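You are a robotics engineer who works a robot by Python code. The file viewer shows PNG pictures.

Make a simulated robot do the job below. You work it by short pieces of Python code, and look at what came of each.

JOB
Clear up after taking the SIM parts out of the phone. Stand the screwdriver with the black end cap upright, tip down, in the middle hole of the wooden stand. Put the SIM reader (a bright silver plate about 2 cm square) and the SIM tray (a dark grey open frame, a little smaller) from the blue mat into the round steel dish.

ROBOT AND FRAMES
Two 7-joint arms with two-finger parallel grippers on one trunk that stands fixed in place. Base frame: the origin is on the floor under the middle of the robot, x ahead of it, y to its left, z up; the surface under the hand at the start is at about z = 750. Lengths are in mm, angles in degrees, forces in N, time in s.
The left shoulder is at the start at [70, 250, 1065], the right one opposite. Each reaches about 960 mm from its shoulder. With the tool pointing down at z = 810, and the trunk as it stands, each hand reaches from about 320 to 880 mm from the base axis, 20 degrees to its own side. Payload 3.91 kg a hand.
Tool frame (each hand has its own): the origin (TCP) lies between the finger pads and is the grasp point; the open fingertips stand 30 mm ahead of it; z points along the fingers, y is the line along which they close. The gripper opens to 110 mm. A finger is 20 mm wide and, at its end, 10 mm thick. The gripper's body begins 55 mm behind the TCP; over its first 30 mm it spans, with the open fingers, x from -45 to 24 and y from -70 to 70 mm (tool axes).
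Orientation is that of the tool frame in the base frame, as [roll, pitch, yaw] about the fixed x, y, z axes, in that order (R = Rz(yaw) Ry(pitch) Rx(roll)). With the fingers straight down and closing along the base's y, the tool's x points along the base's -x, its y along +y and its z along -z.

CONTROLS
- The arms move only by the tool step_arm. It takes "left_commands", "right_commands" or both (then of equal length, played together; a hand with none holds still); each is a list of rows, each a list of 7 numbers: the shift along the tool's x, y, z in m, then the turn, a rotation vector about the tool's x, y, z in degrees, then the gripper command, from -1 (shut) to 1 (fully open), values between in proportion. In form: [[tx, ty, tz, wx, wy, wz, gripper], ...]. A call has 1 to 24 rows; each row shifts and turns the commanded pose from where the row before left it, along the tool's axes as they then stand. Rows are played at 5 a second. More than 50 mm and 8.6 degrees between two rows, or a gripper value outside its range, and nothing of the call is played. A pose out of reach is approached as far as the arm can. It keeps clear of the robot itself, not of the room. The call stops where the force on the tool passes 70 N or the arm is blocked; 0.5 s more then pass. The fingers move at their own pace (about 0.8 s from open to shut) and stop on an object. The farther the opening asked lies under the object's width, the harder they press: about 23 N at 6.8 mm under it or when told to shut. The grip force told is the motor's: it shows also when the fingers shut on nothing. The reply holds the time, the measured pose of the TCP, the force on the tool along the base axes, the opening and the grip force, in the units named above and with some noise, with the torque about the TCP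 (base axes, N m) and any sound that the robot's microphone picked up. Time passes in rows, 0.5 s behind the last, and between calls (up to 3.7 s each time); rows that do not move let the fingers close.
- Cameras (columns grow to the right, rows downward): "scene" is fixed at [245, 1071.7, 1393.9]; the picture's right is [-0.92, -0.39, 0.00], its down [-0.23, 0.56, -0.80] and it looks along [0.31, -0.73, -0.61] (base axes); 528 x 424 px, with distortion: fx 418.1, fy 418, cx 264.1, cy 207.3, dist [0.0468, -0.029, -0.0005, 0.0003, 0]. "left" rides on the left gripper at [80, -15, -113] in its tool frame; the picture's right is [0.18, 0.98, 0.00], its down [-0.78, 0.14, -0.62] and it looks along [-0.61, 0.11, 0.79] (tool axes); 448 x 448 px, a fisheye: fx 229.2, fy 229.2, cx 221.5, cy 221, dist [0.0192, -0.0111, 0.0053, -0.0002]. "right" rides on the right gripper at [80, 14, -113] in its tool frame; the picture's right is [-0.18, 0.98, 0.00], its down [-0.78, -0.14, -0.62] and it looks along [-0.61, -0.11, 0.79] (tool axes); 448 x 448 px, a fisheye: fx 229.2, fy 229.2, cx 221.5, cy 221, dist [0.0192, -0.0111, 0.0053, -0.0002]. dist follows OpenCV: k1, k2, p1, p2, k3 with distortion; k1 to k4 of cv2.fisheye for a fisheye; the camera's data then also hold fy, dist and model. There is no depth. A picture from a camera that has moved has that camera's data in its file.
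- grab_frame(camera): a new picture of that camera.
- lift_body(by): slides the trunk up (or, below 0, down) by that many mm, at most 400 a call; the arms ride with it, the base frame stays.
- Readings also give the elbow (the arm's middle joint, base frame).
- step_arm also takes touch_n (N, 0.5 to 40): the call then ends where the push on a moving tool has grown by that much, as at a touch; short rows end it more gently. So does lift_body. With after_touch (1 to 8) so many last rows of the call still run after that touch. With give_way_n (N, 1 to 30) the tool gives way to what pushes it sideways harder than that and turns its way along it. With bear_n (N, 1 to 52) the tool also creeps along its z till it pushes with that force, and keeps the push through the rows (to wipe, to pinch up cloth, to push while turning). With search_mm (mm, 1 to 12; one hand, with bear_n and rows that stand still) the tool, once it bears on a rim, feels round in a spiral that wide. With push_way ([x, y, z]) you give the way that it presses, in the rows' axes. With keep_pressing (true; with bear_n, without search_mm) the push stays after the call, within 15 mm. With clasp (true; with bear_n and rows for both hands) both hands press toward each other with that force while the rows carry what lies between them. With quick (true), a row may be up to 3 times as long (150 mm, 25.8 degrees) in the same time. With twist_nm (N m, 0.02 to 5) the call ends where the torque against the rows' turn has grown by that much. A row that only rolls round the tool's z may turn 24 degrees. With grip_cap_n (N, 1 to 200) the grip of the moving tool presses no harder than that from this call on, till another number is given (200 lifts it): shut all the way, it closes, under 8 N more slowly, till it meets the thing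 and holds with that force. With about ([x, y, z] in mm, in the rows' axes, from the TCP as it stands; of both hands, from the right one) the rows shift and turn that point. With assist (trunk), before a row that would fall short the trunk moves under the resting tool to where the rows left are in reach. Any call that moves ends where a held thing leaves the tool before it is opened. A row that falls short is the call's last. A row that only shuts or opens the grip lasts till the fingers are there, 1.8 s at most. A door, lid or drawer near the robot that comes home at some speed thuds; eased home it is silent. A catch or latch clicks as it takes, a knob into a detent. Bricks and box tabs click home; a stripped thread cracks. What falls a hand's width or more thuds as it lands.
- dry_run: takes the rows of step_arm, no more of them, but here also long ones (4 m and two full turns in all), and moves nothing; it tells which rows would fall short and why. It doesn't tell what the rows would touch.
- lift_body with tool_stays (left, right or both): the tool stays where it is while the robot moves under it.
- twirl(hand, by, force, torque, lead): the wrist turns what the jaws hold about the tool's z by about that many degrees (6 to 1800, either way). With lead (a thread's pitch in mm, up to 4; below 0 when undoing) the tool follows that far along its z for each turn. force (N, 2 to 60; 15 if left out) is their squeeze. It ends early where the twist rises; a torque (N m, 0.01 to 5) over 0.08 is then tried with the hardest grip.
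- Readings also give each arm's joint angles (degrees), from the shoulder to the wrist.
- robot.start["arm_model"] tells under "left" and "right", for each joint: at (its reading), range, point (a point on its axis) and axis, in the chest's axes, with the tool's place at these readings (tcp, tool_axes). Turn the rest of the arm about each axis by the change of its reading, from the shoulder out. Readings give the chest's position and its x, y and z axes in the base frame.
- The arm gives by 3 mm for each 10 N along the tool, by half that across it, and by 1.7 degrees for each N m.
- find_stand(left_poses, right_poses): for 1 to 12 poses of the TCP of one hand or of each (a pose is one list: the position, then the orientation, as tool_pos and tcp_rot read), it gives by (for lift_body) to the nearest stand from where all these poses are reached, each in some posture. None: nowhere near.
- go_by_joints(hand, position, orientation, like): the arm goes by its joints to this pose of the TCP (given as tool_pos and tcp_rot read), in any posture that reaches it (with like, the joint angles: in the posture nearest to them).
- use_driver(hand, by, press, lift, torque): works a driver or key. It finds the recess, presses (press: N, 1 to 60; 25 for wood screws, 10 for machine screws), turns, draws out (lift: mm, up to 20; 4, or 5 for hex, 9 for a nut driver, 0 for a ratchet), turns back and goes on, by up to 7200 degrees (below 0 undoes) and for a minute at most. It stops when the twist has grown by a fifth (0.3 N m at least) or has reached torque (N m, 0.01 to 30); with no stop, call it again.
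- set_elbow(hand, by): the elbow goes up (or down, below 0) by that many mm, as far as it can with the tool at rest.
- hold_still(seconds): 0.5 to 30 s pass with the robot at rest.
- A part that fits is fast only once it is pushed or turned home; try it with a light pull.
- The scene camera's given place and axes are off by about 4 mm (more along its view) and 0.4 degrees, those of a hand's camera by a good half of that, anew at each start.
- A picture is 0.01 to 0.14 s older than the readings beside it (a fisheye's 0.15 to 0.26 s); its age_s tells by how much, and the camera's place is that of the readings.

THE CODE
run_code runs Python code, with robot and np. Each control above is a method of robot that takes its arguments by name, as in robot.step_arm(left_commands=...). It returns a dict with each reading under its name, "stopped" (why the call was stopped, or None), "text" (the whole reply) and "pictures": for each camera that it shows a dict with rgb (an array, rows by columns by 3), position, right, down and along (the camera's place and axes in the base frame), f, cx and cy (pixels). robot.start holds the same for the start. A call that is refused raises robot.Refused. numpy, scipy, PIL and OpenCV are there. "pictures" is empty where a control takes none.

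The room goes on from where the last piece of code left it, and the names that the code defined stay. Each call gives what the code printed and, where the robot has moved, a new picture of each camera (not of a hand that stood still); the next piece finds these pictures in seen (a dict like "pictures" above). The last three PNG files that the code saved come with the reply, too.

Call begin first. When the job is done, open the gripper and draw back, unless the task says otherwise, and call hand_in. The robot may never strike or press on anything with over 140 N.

Request:
begin()

```text
The code runs in /workdir/runs/start0.
clock: 0.0
left_tool_pos: [330.4, 472.9, 1071.3]
left_tcp_rot: [-179.9, -0.1, -180.0]
left_wrist_force: [0.4, 0.2, -0.1]
left_ft_torque: [0.01, 0.04, 0.01]
left_finger_gap: 110.1
left_grasp_force: 0.1
left_joint angles: [31.3, 122.9, -15.6, 124.7, 123.8, -89.2, 21.0]
left_elbow: [-24.5, 589.9, 1258.4]
right_tool_pos: [564.5, 2.4, 1086.7]
right_tcp_rot: [-179.9, -0.1, -180.0]
right_wrist_force: [-0.2, 1.0, -0.1]
right_ft_torque: [-0.02, 0.01, 0.02]
right_finger_gap: 110.1
right_grasp_force: 0.1
right_joint angles: [96.6, 12.4, -66.4, 85.9, 95.1, -115.2, 75.9]
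right_elbow: [460.7, -318.0, 1117.5]
trunk travel left (down, up): [-500.0, 440.0]
chest position: [2.7, 2.0, 1063.8]
chest axes: [[1.0, 0.0, -0.0029], [0.0, 1.0, -0.0016], [0.0029, 0.0016, 1.0]]
at 0 s; pictures: scene, right, left
```

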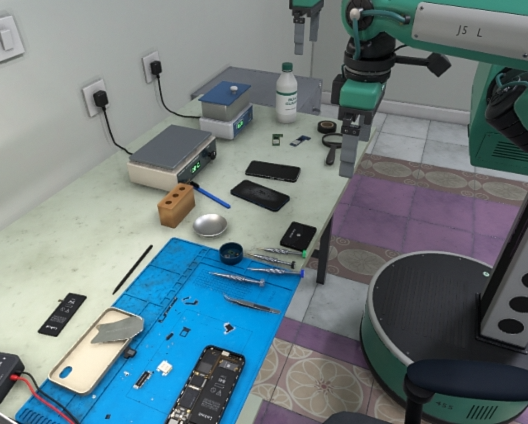

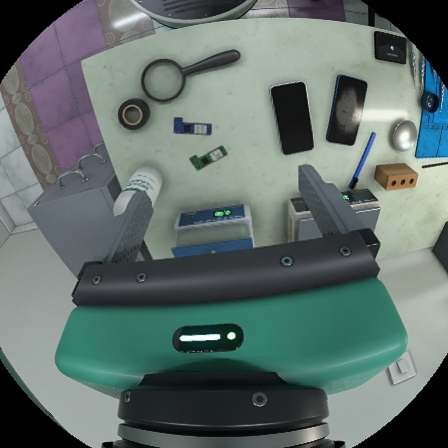

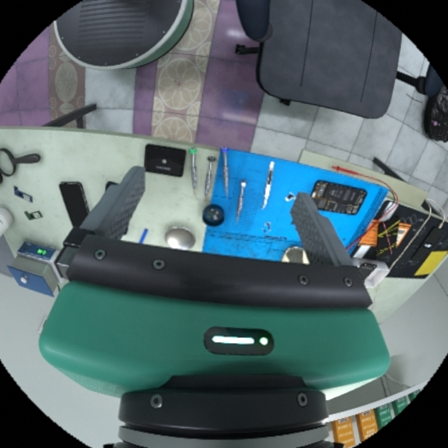

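```python
import numpy as np, cv2, json
from PIL import Image
print(robot.start.keys())
for k,v in robot.start.items():
    if k not in('pictures','text'): print(k, v)
for c,p in robot.start['pictures'].items():
    print(c, {k:(v if k!='rgb' else v.shape) for k,v in p.items()})
print([m for m in dir(robot) if not m.startswith('_')])
def up(img,box=None,s=3,name='a.png'):
    if box is not None:
        x0,y0,x1,y1=box; img=img[y0:y1,x0:x1]
    im=cv2.resize(img,None,fx=s,fy=s,interpolation=cv2.INTER_CUBIC)
    Image.fromarray(im).save(name)
P=robot.start['pictures']
up(P['scene']['rgb'],(100,160,340,424),4,'a.png')
up(P['left']['rgb'],(130,130,390,280),4,'b.png')
```

```text
dict_keys(['stopped', 'text', 'clock', 'left_tool_pos', 'left_tcp_rot', 'left_wrist_force', 'left_ft_torque', 'left_finger_gap', 'left_grasp_force', 'left_joint angles', 'left_elbow', 'right_tool_pos', 'right_tcp_rot', 'right_wrist_force', 'right_ft_torque', 'right_finger_gap', 'right_grasp_force', 'right_joint angles', 'right_elbow', 'trunk travel left (down, up)', 'chest position', 'chest axes', 'pictures', 'arm_model'])
stopped None
clock 0.0
left_tool_pos [330.4, 472.9, 1071.3]
left_tcp_rot [-179.9, -0.1, -180.0]
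left_wrist_force [0.4, 0.2, -0.1]
left_ft_torque [0.01, 0.04, 0.01]
left_finger_gap 110.1
left_grasp_force 0.1
left_joint angles [31.3, 122.9, -15.6, 124.7, 123.8, -89.2, 21.0]
left_elbow [-24.5, 589.9, 1258.4]
right_tool_pos [564.5, 2.4, 1086.7]
right_tcp_rot [-179.9, -0.1, -180.0]
right_wrist_force [-0.2, 1.0, -0.1]
right_ft_torque [-0.02, 0.01, 0.02]
right_finger_gap 110.1
right_grasp_force 0.1
right_joint angles [96.6, 12.4, -66.4, 85.9, 95.1, -115.2, 75.9]
right_elbow [460.7, -318.0, 1117.5]
trunk travel left (down, up) [-500.0, 440.0]
chest position [2.7, 2.0, 1063.8]
chest axes [[1.0, 0.0, -0.0029], [0.0, 1.0, -0.0016], [0.0029, 0.0016, 1.0]]
arm_model {'left': {'at': [31.27, 122.92, -15.55, 124.75, 123.78, -89.23, 21.02], 'range': [[-66.0, 170.0], [-23.0, 147.0], [-147.0, 147.0], [2.0, 144.0], [-164.0, 164.0], [-115.0, 115.0], [-172.0, 172.0]], 'point': [[66.9, 172.7, 0.8], [66.9, 248.3, 0.9], [32.9, 348.9, 56.7], [-27.7, 586.7, 193.1], [88.9, 559.7, 203.2], [323.7, 469.4, 200.7], [324.0, 469.5, 145.7]], 'axis': [[0.0, -1.0, -0.0016], [0.8532, -0.0008, 0.5216], [0.2835, -0.8387, -0.465], [0.193, 0.5249, -0.829], [-0.9334, 0.3587, 0.0098], [-0.3587, -0.9334, -0.0038], [-0.0048, -0.0022, 1.0]], 'slides': [False, False, False, False, False, False, False], 'tcp': [324.7, 469.8, 10.7], 'tool_axes': [[-1.0, 0.0001, -0.0048], [0.0001, 1.0, 0.0022], [0.0048, 0.0022, -1.0]]}, 'right': {'at': [96.57, 12.45, -66.42, 85.94, 95.08, -115.22, 75.94], 'range': [[-66.0, 170.0], [-23.0, 147.0], [-147.0, 147.0], [2.0, 144.0], [-164.0, 164.0], [-115.0, 115.0], [-172.0, 172.0]], 'point': [[66.9, -176.1, 0.2], [66.9, -251.7, 0.1], [183.3, -277.6, 13.8], [457.8, -320.1, 54.3], [502.7, -221.9, 106.7], [557.5, -1.3, 214.6], [557.7, -1.2, 159.6]], 'axis': [[0.0, -1.0, -0.0016], [0.1173, 0.0016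, -0.9931], [0.9697, -0.2158, 0.1142], [-0.1932, -0.3921, 0.8994], [0.2176, 0.8767, 0.429], [0.9701, -0.2428, 0.004], [0.0047, 0.0021, -1.0]], 'slides': [False, False, False, False, False, False, False], 'tcp': [558.4, -0.9, 24.7], 'tool_axes': [[-1.0, -0.0002, -0.0047], [-0.0002, 1.0, 0.0021], [0.0047, 0.0021, -1.0]]}}
scene {'position': array([ 245. , 1071.7, 1393.9]), 'right': array([-0.9227, -0.3856,  0.    ]), 'down': array([-0.2337,  0.5593, -0.7953]), 'along': array([ 0.3066, -0.7338, -0.6062]), 'f': 418.1, 'cx': 264.1, 'cy': 207.3, 'fy': 418.0, 'dist': array([ 0.0468, -0.029 , -0.0005,  0.0003,  0.    ]), 'model': 'radial', 'age_s': 0.072, 'rgb': (424, 528, 3)}
right {'position': array([ 483.6,   16.3, 1198.5]), 'right': array([ 0.1776,  0.9841, -0.0021]), 'down': array([ 0.7766, -0.1388,  0.6145]), 'along': array([ 0.6044, -0.1108, -0.789 ]), 'f': 229.2, 'cx': 221.5, 'cy': 221.0, 'fy': 229.2, 'dist': array([ 0.0192, -0.0111,  0.0053, -0.0002]), 'model': 'fisheye', 'age_s': 0.209, 'rgb': (448, 448, 3)}
left {'position': array([ 251.9,  458.6, 1183.6]), 'right': array([-1.774e-01,  9.841e-01, -2.000e-04]), 'down': array([0.7762, 0.1401, 0.6147]), 'along': array([ 0.605 ,  0.1089, -0.7887]), 'f': 229.2, 'cx': 221.5, 'cy': 221.0, 'fy': 229.2, 'dist': array([ 0.0192, -0.0111,  0.0053, -0.0002]), 'model': 'fisheye', 'age_s': 0.196, 'rgb': (448, 448, 3)}
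['Refused', 'start']
at 0 s; pictures: a.png, b.png
```

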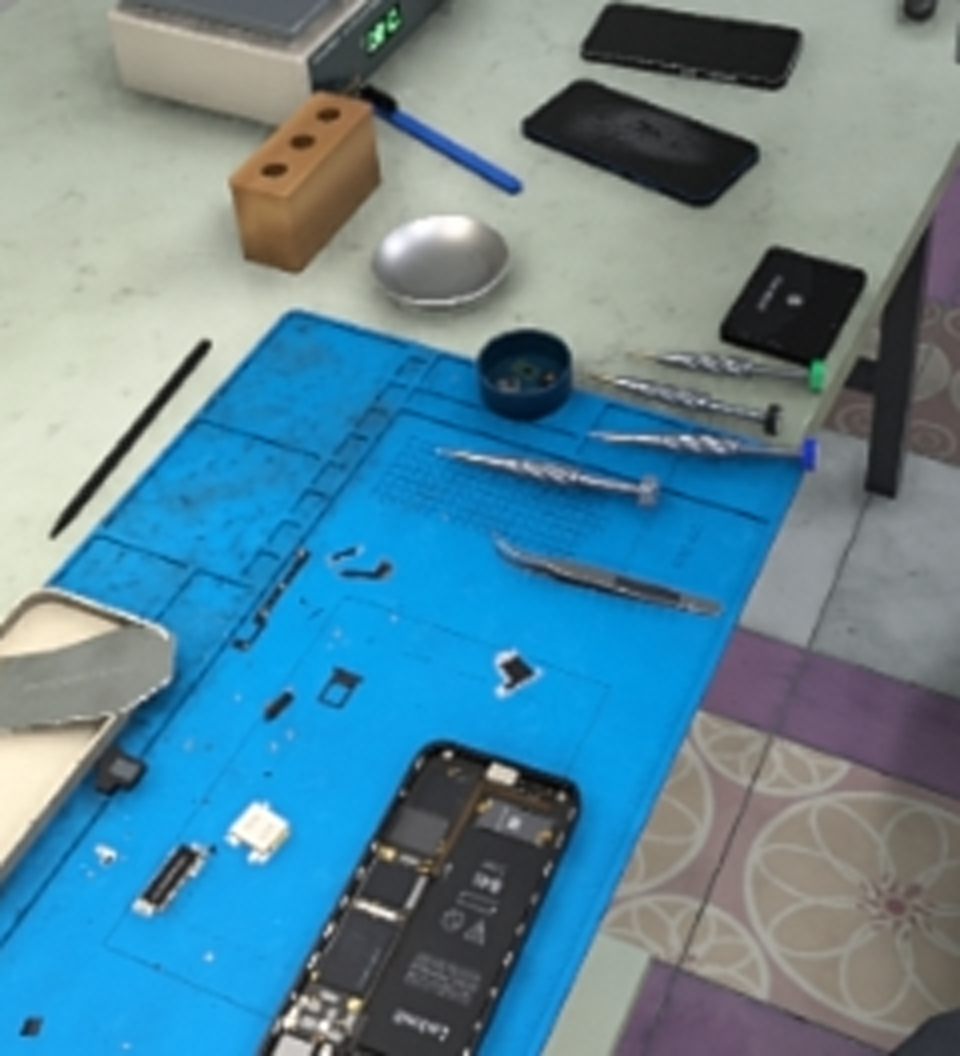

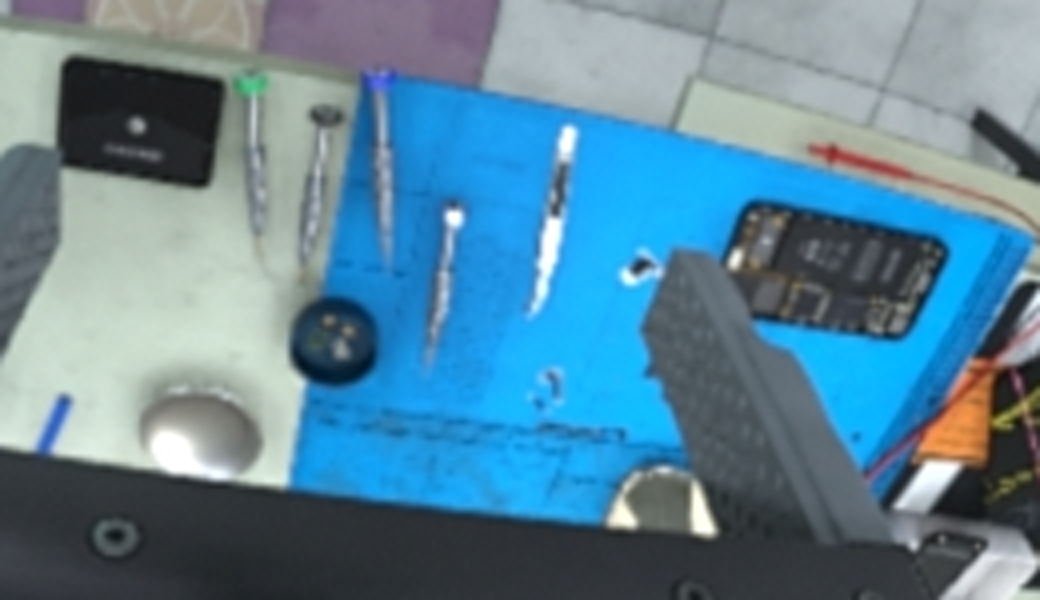

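```python
from scipy.spatial.transform import Rotation as Rot, Slerp
np.set_printoptions(precision=2,suppress=True,linewidth=160)
def Kof(p): return np.array([[p['f'],0,p['cx']],[0,p.get('fy',p['f']),p['cy']],[0,0,1.]])
def Rc(p):
    M=np.array([p['right'],p['down'],p['along']],float).T
    u,s,vt=np.linalg.svd(M); return u@vt
def ray(p,uv):
    uv=np.array(uv,float).reshape(-1,1,2)
    if p['model']=='fisheye':
        x=(uv[:,0,0]-p['cx'])/p['f']; y=(uv[:,0,1]-p['cy'])/p['fy']
        rd=np.hypot(x,y); th=rd.copy(); k=p['dist']
        for _ in range(20):
            th=rd/(1+k[0]*th**2+k[1]*th**4+k[2]*th**6+k[3]*th**8)
        s=np.sin(th)/np.maximum(rd,1e-9)
        d=np.stack([x*s,y*s,np.cos(th)],1)
    else:
        n=cv2.undistortPoints(uv,Kof(p),np.array(p['dist']))[:,0]
        d=np.c_[n,np.ones(len(n))]; d/=np.linalg.norm(d,axis=1)[:,None]
    return d@Rc(p).T
def onz(p,uv,z):
    d=ray(p,uv); o=np.array(p['position'],float)
    r=o+d*((z-o[2])/d[:,2])[:,None]
    return r[0] if len(r)==1 else r
def proj(p,X):
    X=np.array(X,float).reshape(-1,3); c=(X-p['position'])@Rc(p)
    if p['model']=='fisheye':
        r=np.hypot(c[:,0],c[:,1]); th=np.arctan2(r,c[:,2]); k=p['dist']
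        td=th*(1+k[0]*th**2+k[1]*th**4+k[2]*th**6+k[3]*th**8)
        s=td/np.maximum(r,1e-9)
        o=np.stack([p['cx']+p['f']*c[:,0]*s,p['cy']+p['fy']*c[:,1]*s],1)
    else:
        o=cv2.projectPoints(c,np.zeros(3),np.zeros(3),Kof(p),np.array(p['dist']))[0][:,0]
    return o[0] if len(o)==1 else o
def tri(obs):
    A=np.zeros((3,3));b=np.zeros(3)
    for p,uv in obs:
        d=ray(p,uv)[0]; M=np.eye(3)-np.outer(d,d); A+=M; b+=M@p['position']
    X=np.linalg.solve(A,b)
    return X,[np.round(proj(p,X)-uv,1) for p,uv in obs]
def ortho(p,x0,x1,y0,y1,z,s=4,name=None,grid=10):
    # top view: up=+x, left=+y
    xs=x1-(np.arange(int((x1-x0)*s))+.5)/s; ys=y1-(np.arange(int((y1-y0)*s))+.5)/s
    XX,YY=np.meshgrid(xs,ys,indexing='ij')
    uv=proj(p,np.stack([XX.ravel(),YY.ravel(),np.full(XX.size,z)],1)).reshape(*XX.shape,2).astype(np.float32)
    im=cv2.remap(p['rgb'],uv[...,0],uv[...,1],cv2.INTER_CUBIC)
    if grid:
        for x in np.arange(np.ceil(x0/grid)*grid,x1,grid):
            r=int((x1-x)*s); cv2.line(im,(0,r),(8,r),(255,255,0),1); cv2.putText(im,'%d'%x,(10,r+4),0,0.4,(255,0,0),1)
            for y in np.arange(np.ceil(y0/grid)*grid,y1,grid):
                c=int((y1-y)*s); cv2.circle(im,(c,r),1,(255,0,255),-1)
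        for y in np.arange(np.ceil(y0/grid)*grid,y1,grid):
            c=int((y1-y)*s); cv2.line(im,(c,0),(c,8),(255,255,0),1); cv2.putText(im,'%d'%y,(c-12,20),0,0.4,(255,0,0),1)
    if name: Image.fromarray(im).save(name)
    return im
S=P['scene'];L=P['left'];Rr=P['right']
sc=lambda u,v:(100+(u+.5)/4-.5,160+(v+.5)/4-.5)
lc=lambda u,v:(130+(u+.5)/4-.5,130+(v+.5)/4-.5)
print('blackcap',tri([(S,sc(772,418)),(L,lc(326,116))]))
print('green',tri([(S,sc(818,374)),(L,lc(252,85))]))
print('blue',tri([(S,sc(808,456)),(L,lc(378,80))]))
print('part',tri([(S,sc(516,670)),(L,lc(640,268))]))
print('dish',tri([(S,sc(441,260)),(L,lc(201,432)),(Rr,(403,134))]))
print('midhole',tri([(S,sc(302,141)),(Rr,(402.5,183))]))
print('reader',onz(S,sc(260,831),752),'tray',onz(S,sc(339,688),752))
ortho(S,330,720,180,780,752,2,'a.png',50)
```

```text
blackcap (array([429.05, 468.89, 763.04]), [array([1.2, 0.9]), array([-0.4,  1.5])])
green (array([416.71, 431.15, 766.66]), [array([1. , 0.7]), array([-0.4,  1.3])])
blue (array([403.19, 490.38, 766.9 ]), [array([0.8, 0.5]), array([-0.3,  0.9])])
part (array([487.08, 656.97, 754.42]), [array([0.7, 0.6]), array([-0.2,  0.7])])
dish (array([648.22, 421.65, 760.57]), [array([2.6, 2.2]), array([-0.7,  0.2]), array([1.1, 2.9])])
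midhole (array([750.48, 403.63, 809.28]), [array([1.5, 1.2]), array([0.4, 1.8])])
reader [552.83 767.79 752.  ] tray [559.65 694.12 752.  ]
at 0 s; pictures: a.png
```

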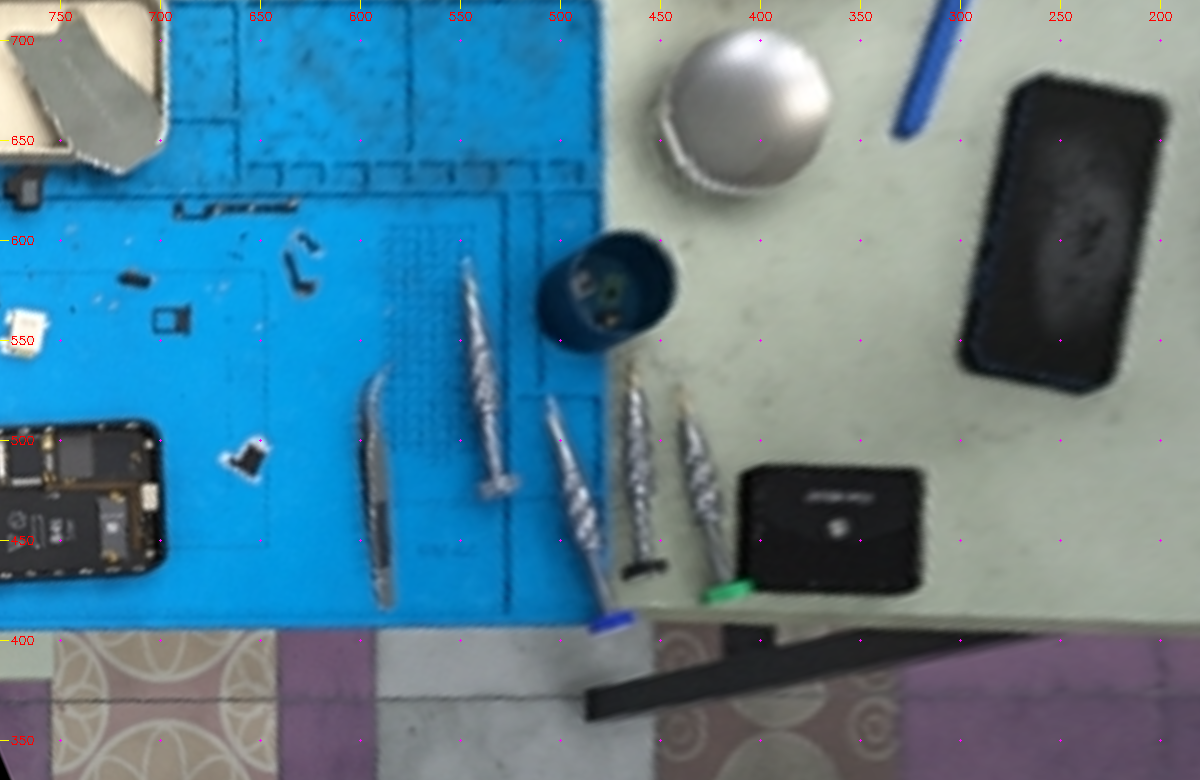

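```python
last=dict(robot.start)
GR={'left':1.0,'right':1.0}
def pose(h='left',r=None):
    r=r or last
    return np.array(r[h+'_tool_pos'],float),Rot.from_euler('xyz',r[h+'_tcp_rot'],degrees=True)
def eul(R): return R.as_euler('xyz',degrees=True)
def g_of(mm): return float(np.clip(mm/55.-1,-1,1))
R0=Rot.from_matrix(np.array([[-1,0,0],[0,1,0],[0,0,-1.]]))
def RZ(a): return Rot.from_euler('z',a,degrees=True)
def RY(a): return Rot.from_euler('y',a,degrees=True)
def RX(a): return Rot.from_euler('x',a,degrees=True)
def rows_to(p0,Ra,p1,Rb,g,step=30,ang=6,n=None):
    d=np.linalg.norm(p1-p0); a=np.degrees((Ra.inv()*Rb).magnitude())
    n=n or max(1,int(np.ceil(d/step)),int(np.ceil(a/ang)))
    rv=(Ra.inv()*Rb).as_rotvec()/n; rows=[]; R=Ra
    for i in range(n):
        t=R.inv().apply((p1-p0)/n)/1000
        rows.append([*map(float,t),*map(float,np.degrees(rv)),float(g)]); R=R*Rot.from_rotvec(rv)
    return rows
def upd(r):
    global last
    last={**last,**r}; return r
def rep(h='left'):
    print(h,'pos',last[h+'_tool_pos'],'rot',last[h+'_tcp_rot'],'F',last[h+'_wrist_force'],'T',last[h+'_ft_torque'],'gap',last[h+'_finger_gap'],'gf',last[h+'_grasp_force'],'stop',last['stopped'])
def play(h,rows,**kw):
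    for i in range(0,len(rows),24):
        r=upd(robot.step_arm(**{h+'_commands':rows[i:i+24]},**kw))
        if r['stopped']: print('STOPPED',r['stopped']); break
    return r
def move(p,R=None,h='left',g=None,step=30,ang=6,q=False,**kw):
    p0,Ra=pose(h); R=Ra if R is None else R
    if g is not None: GR[h]=g
    r=play(h,rows_to(p0,Ra,np.array(p,float),R,GR[h],step,ang),**kw)
    if not q: rep(h)
    return r
def dry(p,R,h='left'):
    p0,Ra=pose(h)
    rows=rows_to(p0,Ra,np.array(p,float),R,GR[h],45,8)
    if len(rows)>24: rows=rows_to(p0,Ra,np.array(p,float),R,GR[h],n=24)
    r=robot.dry_run(**{h+'_commands':rows}); print(r['text']); return r
def grab(c):
    r=robot.grab_frame(camera=c); return r['pictures'][c]
dry([500,470,900],R0)
r=move([500,470,900],R0)
print(r['text'])
```

```text
every row is in reach
left pos [500.5, 466.5, 900.6] rot [179.9, 0.0, -180.0] F [0.4, 0.0, 0.2] T [0.0, 0.01, 0.0] gap 110.1 gf 0.0 stop None
clock: 3.0
left_tool_pos: [500.5, 466.5, 900.6]
left_tcp_rot: [179.9, 0.0, -180.0]
left_wrist_force: [0.4, 0.0, 0.2]
left_ft_torque: [0.0, 0.01, 0.0]
left_finger_gap: 110.1
left_grasp_force: 0.0
left_joint angles: [-27.0, 120.0, 12.4, 109.4, 110.9, -65.6, 25.3]
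left_elbow: [184.0, 597.0, 1240.4]
right_tool_pos: [564.1, 2.3, 1086.8]
right_tcp_rot: [-179.9, -0.1, -180.0]
right_wrist_force: [-1.2, -0.5, -0.4]
right_ft_torque: [0.01, -0.01, 0.0]
right_finger_gap: 110.1
right_grasp_force: 0.0
right_joint angles: [96.6, 12.5, -66.4, 86.2, 95.2, -115.3, 76.2]
right_elbow: [463.6, -317.2, 1120.1]
left joints allow a turn about the tool's z of: [200.0, -160.0]
trunk travel left (down, up): [-500.0, 440.0]
chest position: [4.2, 1.8, 1066.0]
chest axes: [[1.0, -0.0001, -0.0036], [0.0001, 1.0, -0.0016], [0.0036, 0.0016, 1.0]]
at 3 s; pictures: scene, left
```

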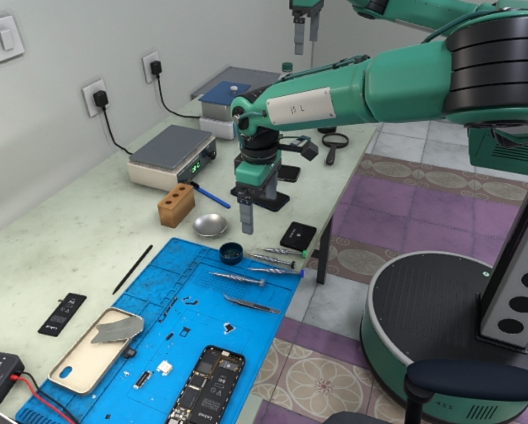

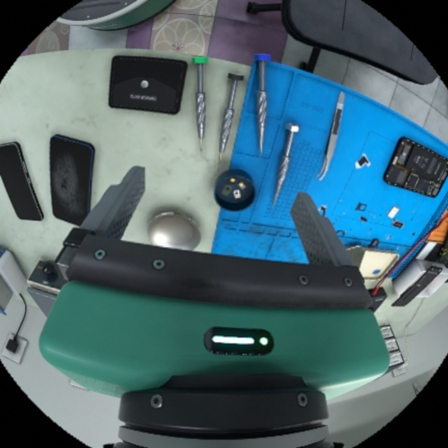

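```python
V={}
V['a']=grab('left')
move([520,470,830],R0); V['b']=grab('left')
up(V['b']['rgb'],(130,0,330,240),4,'a.png')
ortho(V['b'],390,610,400,560,757,4,'b.png',20)
```

```text
left pos [518.7, 471.4, 829.6] rot [179.9, -0.1, -180.0] F [0.5, -0.1, 1.2] T [-0.02, -0.02, -0.03] gap 110.1 gf 0.0 stop None
at 4 s; pictures: scene, left, a.png, b.png
```

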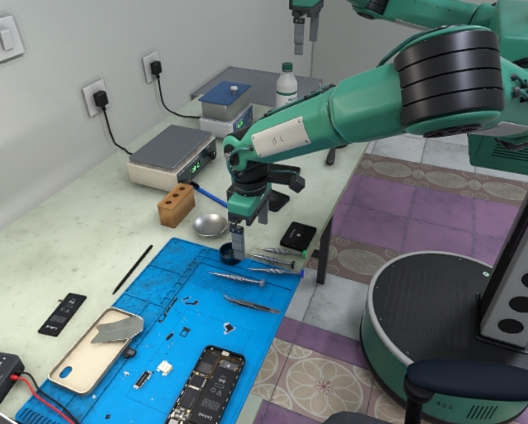

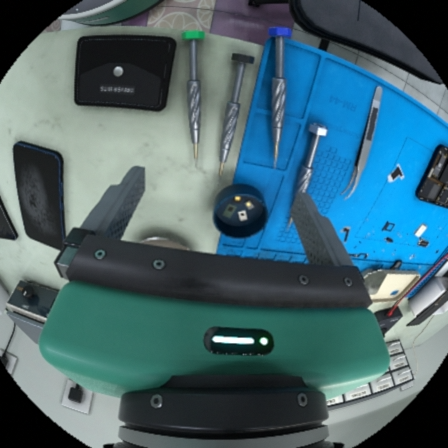

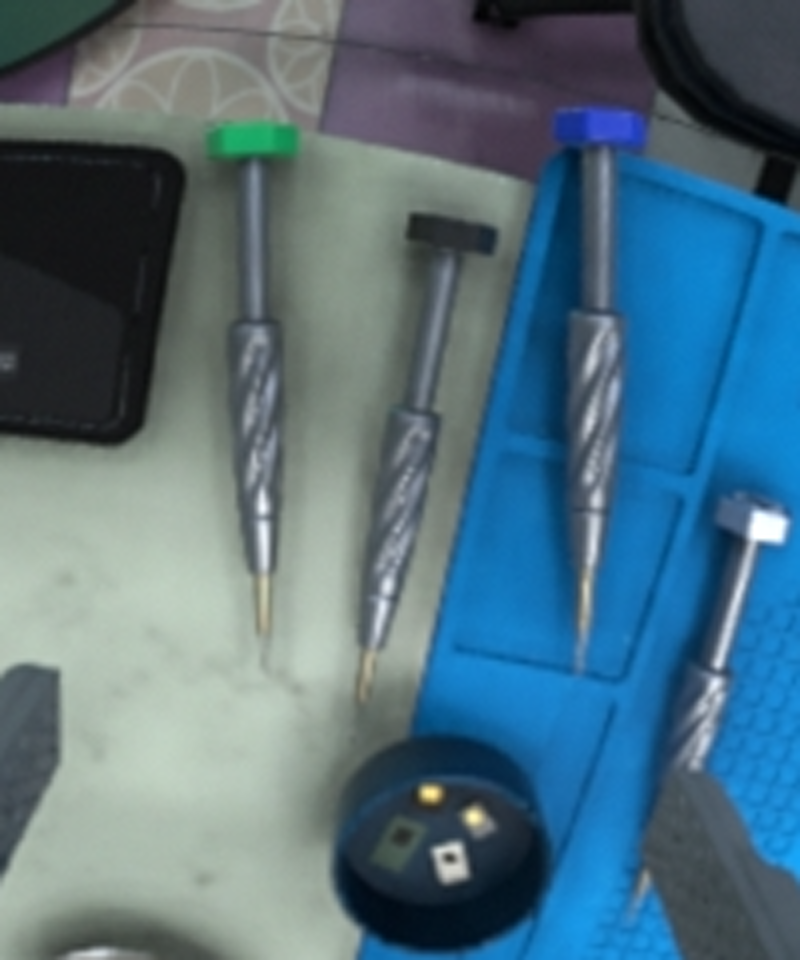

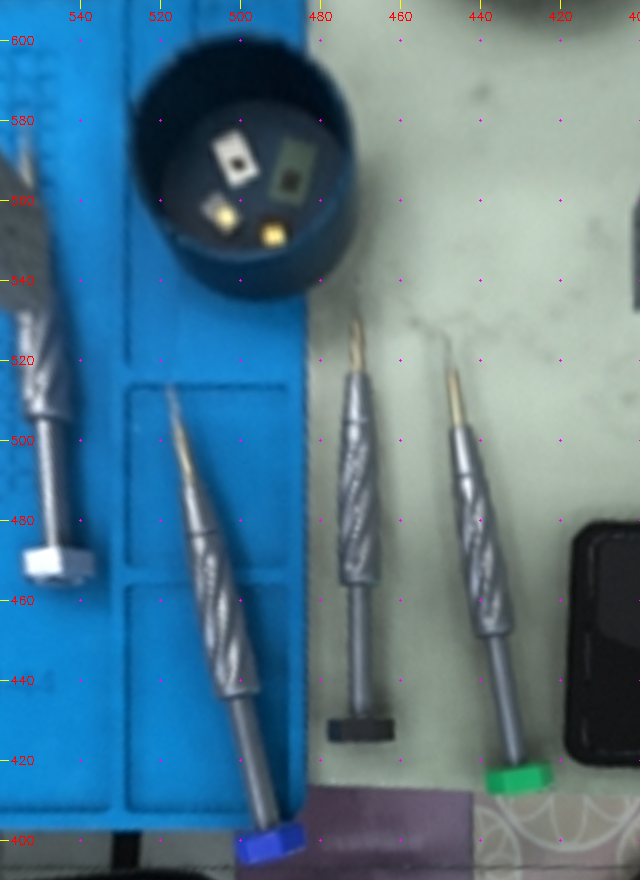

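```python
move([560,600,860],R0); V['c']=grab('left')
move([590,730,830],R0); V['d']=grab('left')
up(V['d']['rgb'],(130,60,330,240),4,'a.png')
ortho(V['d'],500,630,650,820,753,6,'b.png',20)
```

```text
left pos [562.2, 602.6, 863.4] rot [-179.9, 0.0, 180.0] F [0.0, 0.4, 0.1] T [0.0, -0.02, 0.01] gap 110.1 gf 0.1 stop None
left pos [589.3, 730.0, 829.4] rot [-180.0, 0.1, 180.0] F [-1.1, -0.2, 0.6] T [-0.02, -0.01, 0.01] gap 110.1 gf 0.2 stop None
at 8 s; pictures: scene, left, a.png, b.png
```

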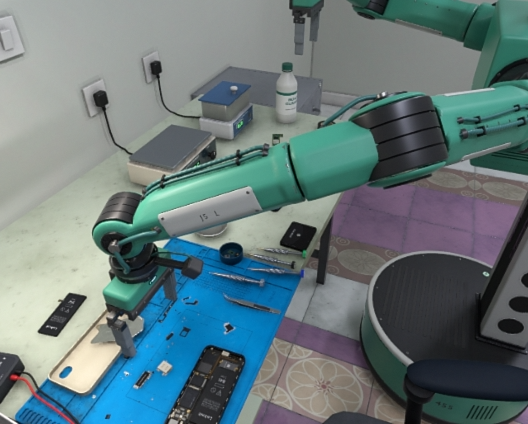

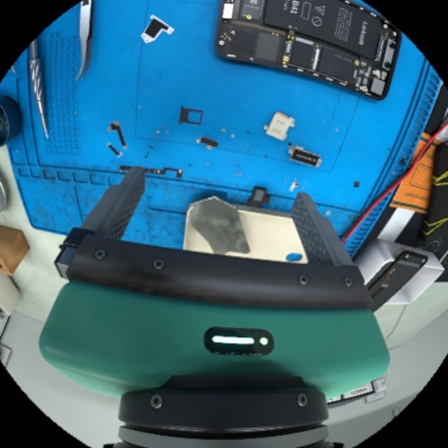

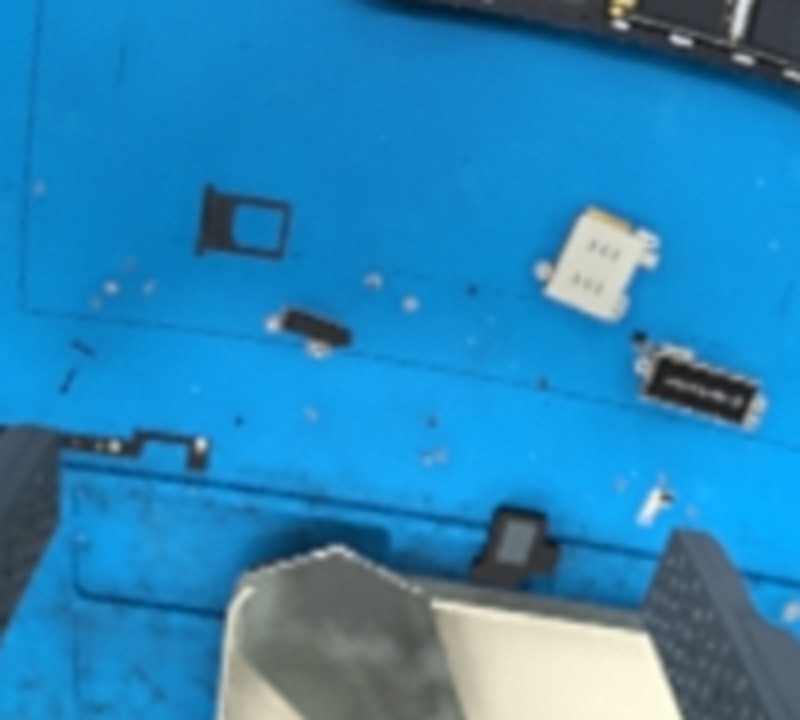

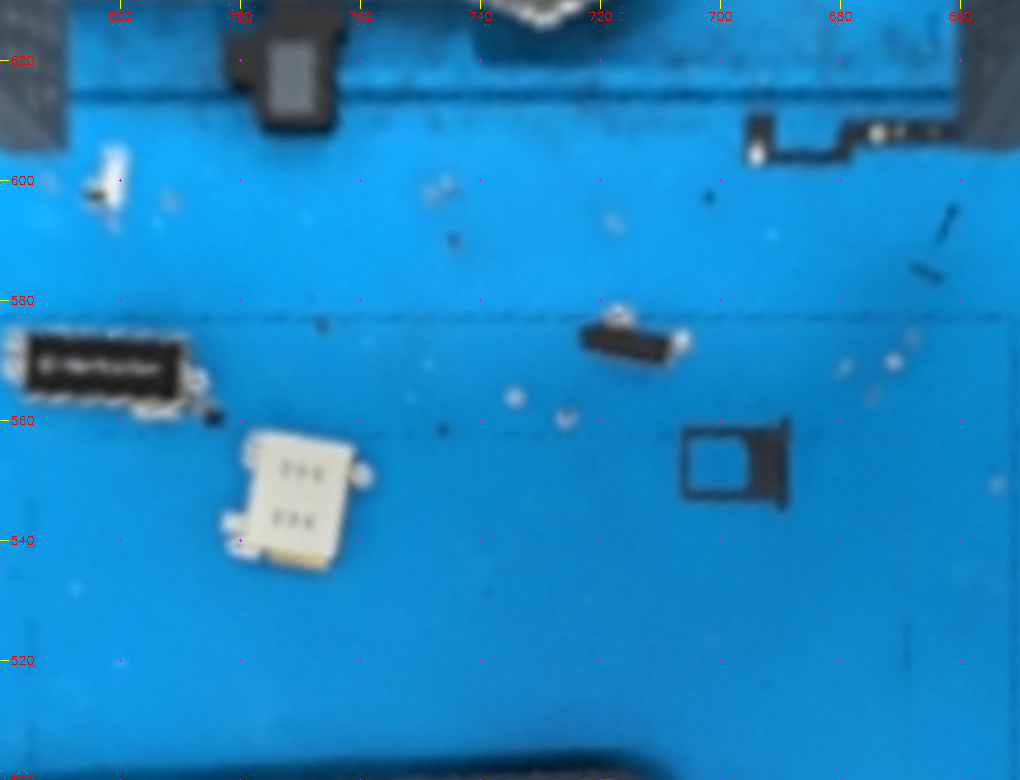

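```python
move([640,560,900],R0); V['e']=grab('left')
move([680,420,890],R0); V['f']=grab('left')
move([780,405,880],R0); V['g']=grab('left')
up(V['f']['rgb'],(130,60,330,260),4,'a.png')
up(V['g']['rgb'],(130,20,330,240),4,'b.png')
```

```text
left pos [638.0, 558.9, 900.7] rot [179.9, 0.1, 180.0] F [-0.6, 0.0, -0.2] T [0.04, -0.03, 0.01] gap 110.1 gf 0.0 stop None
left pos [680.6, 422.2, 891.7] rot [179.9, 0.1, -179.9] F [-0.2, 0.0, -0.5] T [0.04, 0.03, 0.04] gap 110.1 gf 0.0 stop None
left pos [740.0, 410.9, 882.3] rot [-179.7, -0.1, 180.0] F [0.0, 0.3, 0.2] T [-0.01, 0.01, 0.01] gap 110.1 gf 0.0 stop None
at 12 s; pictures: scene, left, a.png, b.png
```

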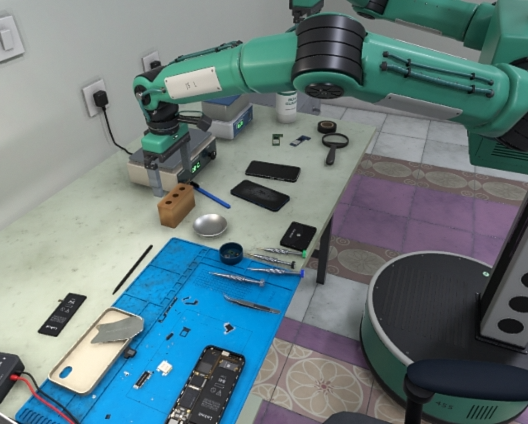

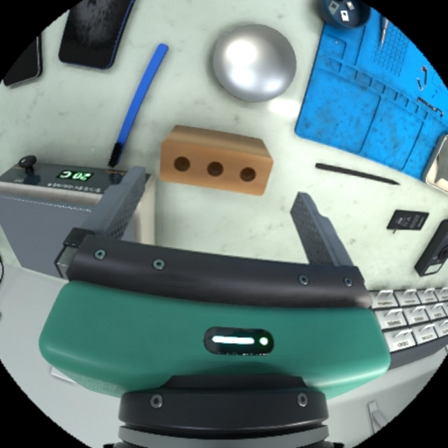

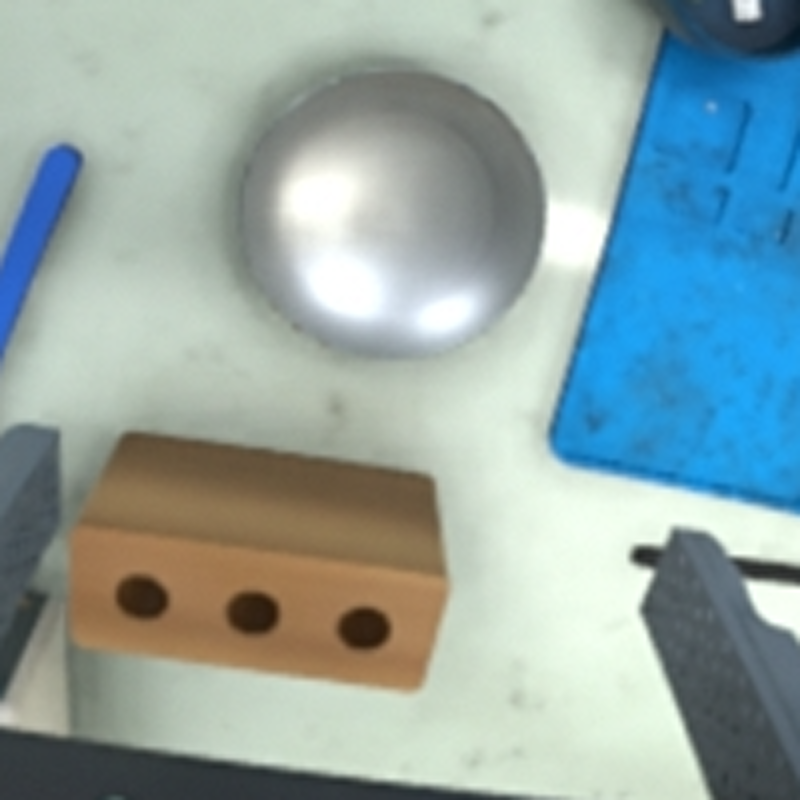

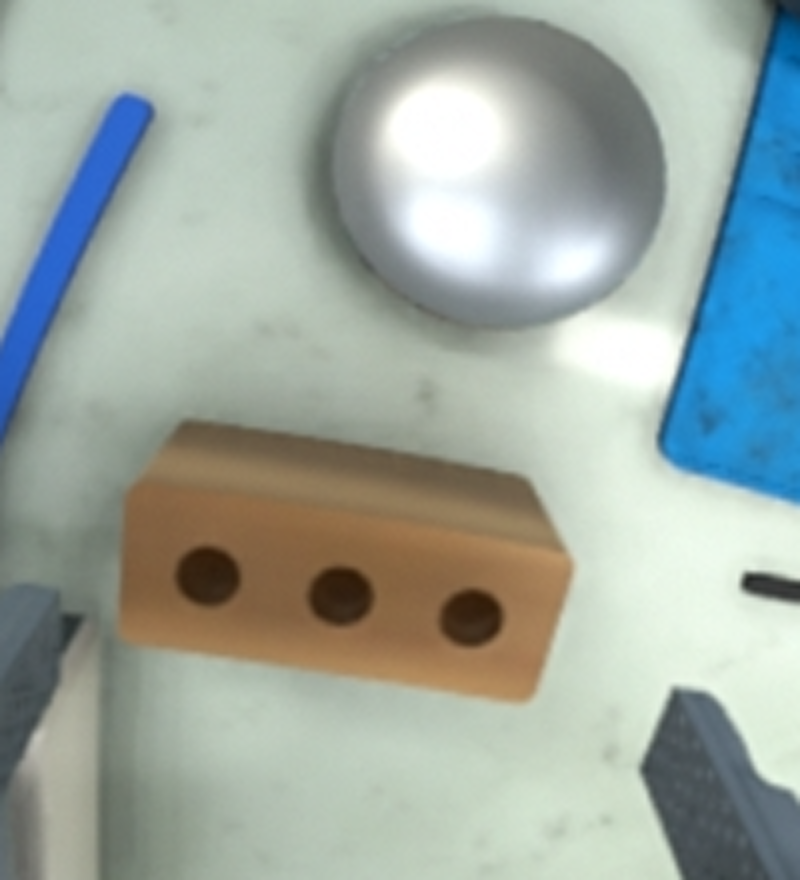

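```python
print(last['text'])
r=upd(robot.hold_still(seconds=0.5)); print(r['text'])
V['h']=grab('left')
print(V['g']['position'],V['h']['position'],V['g']['age_s'])
```

```text
clock: 11.9
left_tool_pos: [740.0, 410.9, 882.3]
left_tcp_rot: [-179.7, -0.1, 180.0]
left_wrist_force: [0.0, 0.3, 0.2]
left_ft_torque: [-0.01, 0.01, 0.01]
left_finger_gap: 110.1
left_grasp_force: 0.0
left_joint angles: [-65.9, 146.3, 38.2, 61.0, 128.0, -70.0, 11.1]
left_elbow: [385.1, 463.9, 1190.7]
left hand out of reach, approached as far as the arm can: row 3 (row 3: joint 1, 2 at its end (1 is at the shoulder); short by 16.0 mm and 0.0 degrees)
right_tool_pos: [564.2, 2.9, 1086.8]
right_tcp_rot: [-179.9, -0.1, -180.0]
right_wrist_force: [-0.4, -0.5, 1.2]
right_ft_torque: [0.02, -0.02, 0.03]
right_finger_gap: 110.1
right_grasp_force: 0.1
right_joint angles: [96.5, 12.4, -66.4, 86.3, 95.1, -115.2, 76.3]
right_elbow: [460.9, -317.1, 1118.2]
left joints allow a turn about the tool's z of: [180.0, -160.0]
trunk travel left (down, up): [-500.0, 440.0]
chest position: [3.8, 1.4, 1066.3]
chest axes: [[1.0, 0.0002, -0.0045], [-0.0002, 1.0, -0.0013], [0.0045, 0.0013, 1.0]]
clock: 12.4
left_tool_pos: [740.7, 409.4, 882.5]
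left_tcp_rot: [-179.7, -0.1, 180.0]
left_wrist_force: [0.2, -0.3, -0.1]
left_mean force: [0.03, -0.25, 0.12]
left_ft_torque: [0.03, -0.02, -0.05]
left_finger_gap: 110.1
left_grasp_force: 0.0
left_joint angles: [-65.9, 146.3, 38.2, 60.9, 128.0, -70.0, 11.1]
left_elbow: [388.3, 460.8, 1192.2]
right_tool_pos: [564.6, 2.3, 1086.7]
right_tcp_rot: [-179.9, -0.1, -180.0]
right_wrist_force: [0.1, -0.2, 0.3]
right_mean force: [0.02, 0.19, 0.26]
right_ft_torque: [-0.02, 0.02, 0.0]
right_finger_gap: 110.1
right_grasp_force: 0.1
right_joint angles: [96.5, 12.5, -66.4, 86.3, 95.1, -115.2, 76.3]
right_elbow: [461.7, -317.4, 1118.0]
trunk travel left (down, up): [-500.0, 440.0]
chest position: [4.0, 1.2, 1066.3]
chest axes: [[1.0, -0.0001, -0.0047], [0.0001, 1.0, -0.0012], [0.0047, 0.0012, 1.0]]
[659.8 394.4 995. ] [660.1 394.9 996.2] 0.209
at 12 s; pictures: scene
```

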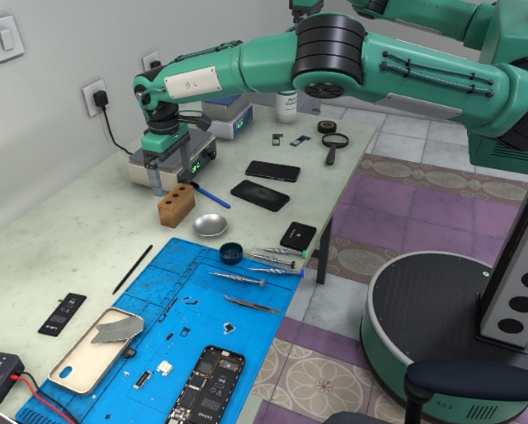

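```python
def blob(p,uv,r=9,dark=True,ch=0,frac=0.5):
    u,v=int(round(uv[0])),int(round(uv[1])); s=8
    im=p['rgb'][v-r:v+r+1,u-r:u+r+1,ch].astype(np.float32)
    im=cv2.resize(im,None,fx=s,fy=s,interpolation=cv2.INTER_CUBIC)
    c=im.shape[0]//2
    inner=np.median(im[c-s:c+s,c-s:c+s]); outer=np.median(np.r_[im[0],im[-1],im[:,0],im[:,-1]])
    t=inner+(outer-inner)*frac
    m=((im<t) if dark else (im>t)).astype(np.uint8)
    n,lab=cv2.connectedComponents(m); m=(lab==lab[c,c]).astype(np.uint8)
    cs,_=cv2.findContours(m,cv2.RETR_EXTERNAL,cv2.CHAIN_APPROX_NONE); pts=cs[0][:,0].astype(float)
    pts=(pts+.5)/s-.5+[u-r,v-r]
    e=cv2.fitEllipse(pts.astype(np.float32))
    return np.array(e[0]),pts
fc=lambda u,v:(130+(u+.5)/4-.5,60+(v+.5)/4-.5)
gc=lambda u,v:(130+(u+.5)/4-.5,20+(v+.5)/4-.5)
H=[]
for a,b,s_ in [((142,596),(208,575),(328,115)),((252,612),(341,596),(302,141)),((363,627),(471,617),(274,169))]:
    ca,_=blob(V['f'],fc(*a),10); cb,pb=blob(V['h'],gc(*b),11)
    X,e=tri([(V['f'],ca),(V['h'],cb)]); X2,e2=tri([(V['f'],ca),(V['h'],cb),(S,sc(*s_))])
    q=onz(V['h'],pb,X[2]); print(X,e,X2,e2,'dia',q.max(0)-q.min(0))
ortho(V['h'],690,800,340,470,803,6,'a.png',20)
ortho(V['f'],580,720,350,490,762,6,'b.png',20)
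AM=robot.start['arm_model']
def fk(h,q,full=False):
    m=AM[h]; R=np.eye(3); t=np.zeros(3); pts=[]
    for i in range(7):
        p=np.array(m['point'][i]); a=np.array(m['axis'][i]); a=a/np.linalg.norm(a)
        pts.append(R@p+t)
        Ri=Rot.from_rotvec(a*np.radians(q[i]-m['at'][i])).as_matrix()
        t=R@(p-Ri@p)+t; R=R@Ri
    pos=R@np.array(m['tcp'])+t; ax=R@np.array(m['tool_axes']).T
    C=np.array(last['chest axes']).T; c=np.array(last['chest position'])
    if full: return [C@x+c for x in pts]
    return C@pos+c, Rot.from_matrix(C@ax)
p_,R_=fk('left',last['left_joint angles']); print(p_,eul(R_))
```

```text
[742.48 374.68 815.13] [array([0.3, 0.1]), array([-0.4, -0.1])] [748.2  374.63 810.78] [array([0.9, 2.1]), array([-0.3,  3.7]), array([2.1, 0.9])] dia [13.89 13.91  0.  ]
[742.58 403.68 814.83] [array([0.2, 0.1]), array([-0.2, -0.1])] [748.03 404.4  810.87] [array([0.6, 2. ]), array([-0.3,  3.7]), array([2.1, 1. ])] dia [14.   13.92  0.  ]
[742.73 432.71 814.36] [array([0.1, 0. ]), array([-0.1, -0.1])] [748.28 434.24 810.28] [array([0.6, 2. ]), array([-0.3,  3.6]), array([2.1, 1.1])] dia [13.91 14.02  0.  ]
[736.43 408.88 885.91] [-179.88    0.05 -179.88]
at 12 s; pictures: a.png, b.png
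```

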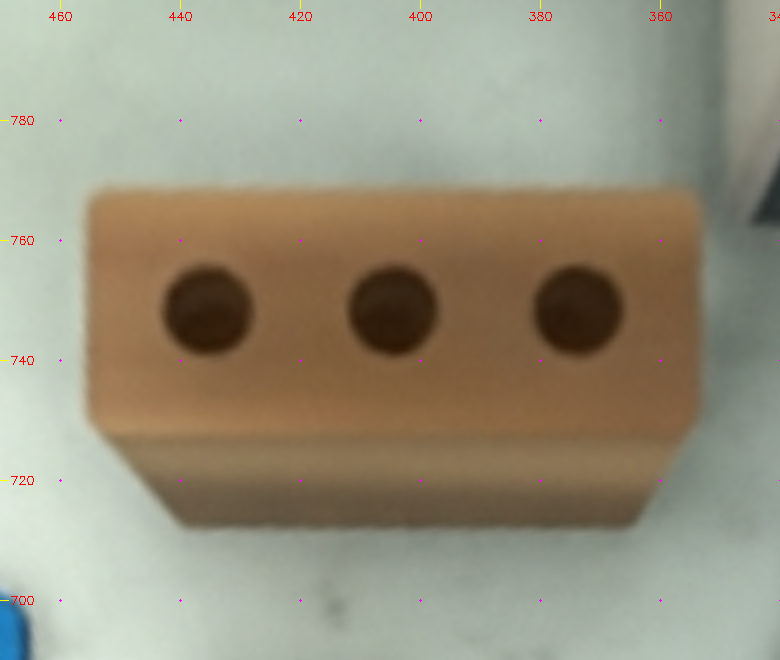

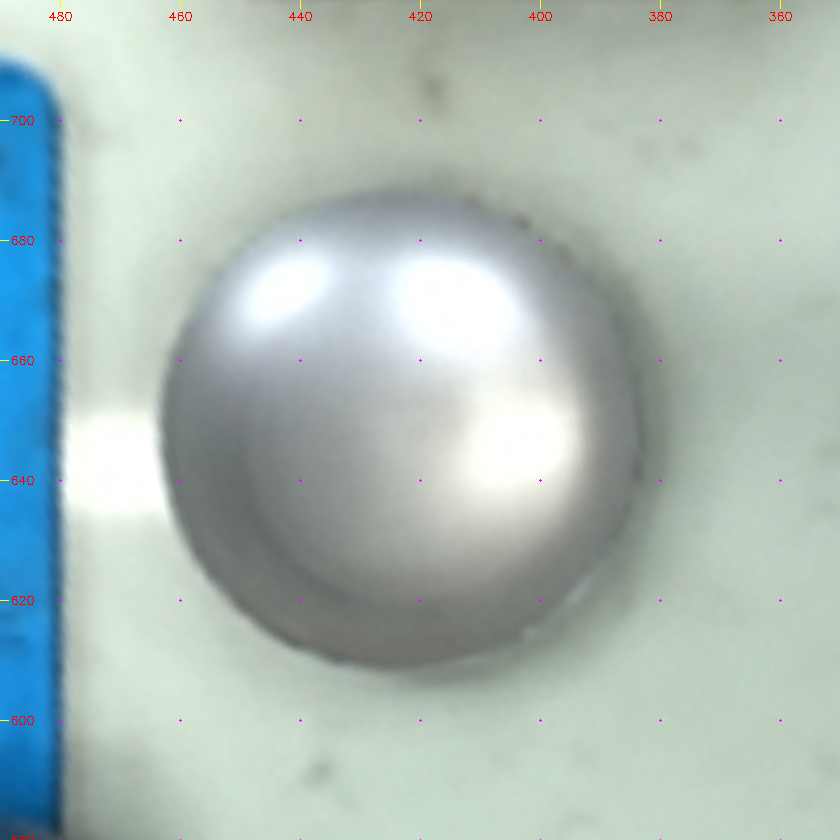

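```python
from scipy.optimize import least_squares
def ik(h,p,R,q0,w=0.02,qref=None):
    rg=np.array(AM[h]['range']); mid=rg.mean(1); half=(rg[:,1]-rg[:,0])/2
    def f(q):
        pp,RR=fk(h,q)
        reg=w*50*((q-mid)/half)**3 if qref is None else w*(q-qref)
        return np.r_[pp-p,np.degrees((RR*R.inv()).as_rotvec())*3,reg]
    s=least_squares(f,np.clip(q0,rg[:,0]+1,rg[:,1]-1),bounds=(rg[:,0],rg[:,1]),max_nfev=60)
    q=s.x; e=np.linalg.norm(f(q)[:6]); mar=np.min(np.minimum(q-rg[:,0],rg[:,1]-q))
    return q,e,mar
def sols(h,p,R,n=10):
    rg=np.array(AM[h]['range']); rs=np.random.RandomState(0); out=[]
    for i in range(n):
        q,e,m=ik(h,np.array(p,float),R,rs.uniform(rg[:,0],rg[:,1]))
        if e<2 and not any(np.abs(q-o).max()<15 for o in out):
            out.append(q); print('  ',np.round(q),'margin %.0f'%m,'elbow',np.round(fk(h,q,True)[3]))
    return out
def Rins(yaw,alpha=0):
    # fingers point along yaw (deg from +x), dipped by alpha, tool x up
    return RZ(yaw+180)*RY(90)*RY(-alpha)*R0
print(Rins(0).as_matrix())
import time; t=time.time()
print('grasp'); sols('left',[449,470,785],R0)
for yaw in (0,-30,-50):
    R=Rins(yaw); print('ins',yaw); sols('left',np.array([745,404,860])-R.apply([0,0,27]),R)
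print('reader'); sols('left',[547,770,785],R0)
print(time.time()-t)
```

```text
[[ 0. -0.  1.]
 [-0. -1. -0.]
 [ 1.  0. -0.]]
grasp
   [  31.   81.  -41.  115. -101.   85. -149.] margin 23 elbow [ 123.  643. 1010.]
   [ 62. -23.  75. 115. 112. 104.  94.] margin 0 elbow [405. 111. 895.]
   [116.  -9. 133. 115.  78.  46.  89.] margin 14 elbow [ 434.  200. 1229.]
   [  62.   84.  -75.  115.  -98.   80. -148.] margin 24 elbow [ 129.  645. 1042.]
   [  62.  -23.   75.  115.  -68. -104.  -86.] margin 0 elbow [405. 111. 894.]
ins 0
   [  19.    5.   18.  100. -145.   35.  -31.] margin 19 elbow [215. 293. 695.]
   [ 48.  63. -67. 100. 144.  37. 110.] margin 20 elbow [223. 598. 942.]
   [ 36.  59. -49. 100. 147.  33.  98.] margin 17 elbow [207. 586. 898.]
   [ 25.  -8.  32. 100.  38. -44. 130.] margin 15 elbow [251. 207. 711.]
   [ 28.  55. -38. 100. -29. -29. -92.] margin 44 elbow [197. 571. 863.]
   [ 39.  61. -54. 100. -34. -34. -78.] margin 44 elbow [212. 590. 910.]
ins -30
   [ 21.  46. -12.  86. -63.  26. -67.] margin 58 elbow [190. 534. 811.]
   [  80.   67. -108.   86. -112.  -29.   17.] margin 39 elbow [ 243.  609. 1031.]
   [ 20.  43.  -8.  86. 112. -29. 115.] margin 52 elbow [192. 520. 797.]
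   [ 33.   2.  40.  86.  63. -75. 113.] margin 25 elbow [299. 276. 738.]
   [ 25.  53. -24.  86. -42.  19. -81.] margin 58 elbow [190. 565. 851.]
   [  31.   59.  -36.   86.  -16.   16. -101.] margin 58 elbow [195. 586. 889.]
   [  92.   -7.  126.   86.  -16. -104.   54.] margin 11 elbow [ 470.  220. 1071.]
   [  69.   68.  -93.   86. -121.  -25.   22.] margin 43 elbow [ 230.  612. 1004.]
ins -50
   [ 32.  46. -18.  69. -45.  53. -84.] margin 62 elbow [237. 535. 840.]
   [  48.   59.  -55.   69.   -9.   46. -103.] margin 67 elbow [241. 584. 928.]
   [ 30.  35.   1.  69. 114. -63. 104.] margin 50 elbow [252. 481. 794.]
   [ 39.  12.  36.  69.  75. -90. 107.] margin 25 elbow [326. 343. 773.]
   [  93.    5.  131.   69.  -38. -111.   50.] margin 4 elbow [ 468.  303. 1076.]
   [  85.   61. -116.   69. -143.  -51.   50.] margin 21 elbow [ 282.  589. 1039.]
reader
   [  42.   59.  -12.   51. -129.  100.  153.] margin 15 elbow [227. 590. 924.]
   [ 76.  72. -85.  51. -88.  81. 159.] margin 13 elbow [ 212.  623. 1034.]
   [ 75.  23.  83.  51. 109.  91. 107.] margin 24 elbow [421. 422. 976.]
   [ 97.  27. 120.  51.  63.  69. 109.] margin 27 elbow [ 419.  445. 1100.]
   [ 58.  69. -54.  51.  78. -88. -21.] margin 27 elbow [209. 618. 994.]
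   [ 81.  22.  93.  51. -83. -85. -74.] margin 30 elbow [ 429.  421. 1009.]
   [ 68.  24.  72.  51. -57. -97. -70.] margin 18 elbow [406. 429. 940.]
10.957587003707886
at 12 s; pictures: none, as the robot has not moved
```

```python
def rep(h='left'):
    print(h,'pos',last[h+'_tool_pos'],'rot',last[h+'_tcp_rot'],'F',last[h+'_wrist_force'],'gap',last[h+'_finger_gap'],'gf',last[h+'_grasp_force'],'q',last[h+'_joint angles'],'stop',last['stopped'])
    for l in last['text'].split('\n'):
        if any(w in l for w in('reach','sound','heard','touch','leaves','left the')): print('   !!',l)
def still(s=0.5): return upd(robot.hold_still(seconds=s))
def snap(name,h='left'):
    still(0.6); r=robot.grab_frame(camera=h); p=r['pictures'][h]
    p['tp'],p['tR']=pose(h); V[name]=p; return p
snap('h')
move([690,420,900],R0); snap('f')
move([690,440,900],RZ(45)*R0); snap('i')
move([690,440,900],RZ(90)*R0); snap('j')
move([690,440,900],RZ(135)*R0); snap('k')
Image.fromarray(np.hstack([V[k]['rgb'] for k in 'ijk'])).save('a.png')
```

```text
left pos [688.2, 421.4, 899.5] rot [-179.7, 0.0, 180.0] F [-0.2, 0.0, -0.2] gap 110.1 gf 0.1 q [-57.9, 139.8, 35.2, 74.5, 124.2, -68.0, 15.8] stop None
left pos [691.1, 438.9, 899.8] rot [180.0, 0.4, -135.2] F [0.7, -0.1, -0.2] gap 110.1 gf 0.0 q [-56.5, 140.8, 31.1, 72.8, 127.3, -67.1, 57.4] stop None
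left pos [689.7, 440.2, 898.8] rot [180.0, 0.0, -89.9] F [0.8, -0.4, 0.3] gap 110.1 gf 0.0 q [-55.9, 141.5, 29.3, 72.8, 129.1, -66.4, 101.6] stop None
left pos [689.3, 439.9, 901.9] rot [179.9, 0.3, -44.8] F [-0.5, 0.2, 0.0] gap 110.1 gf 0.1 q [-56.4, 141.3, 30.2, 72.4, 128.7, -67.2, 146.9] stop None
at 23 s; pictures: scene, left, a.png
```

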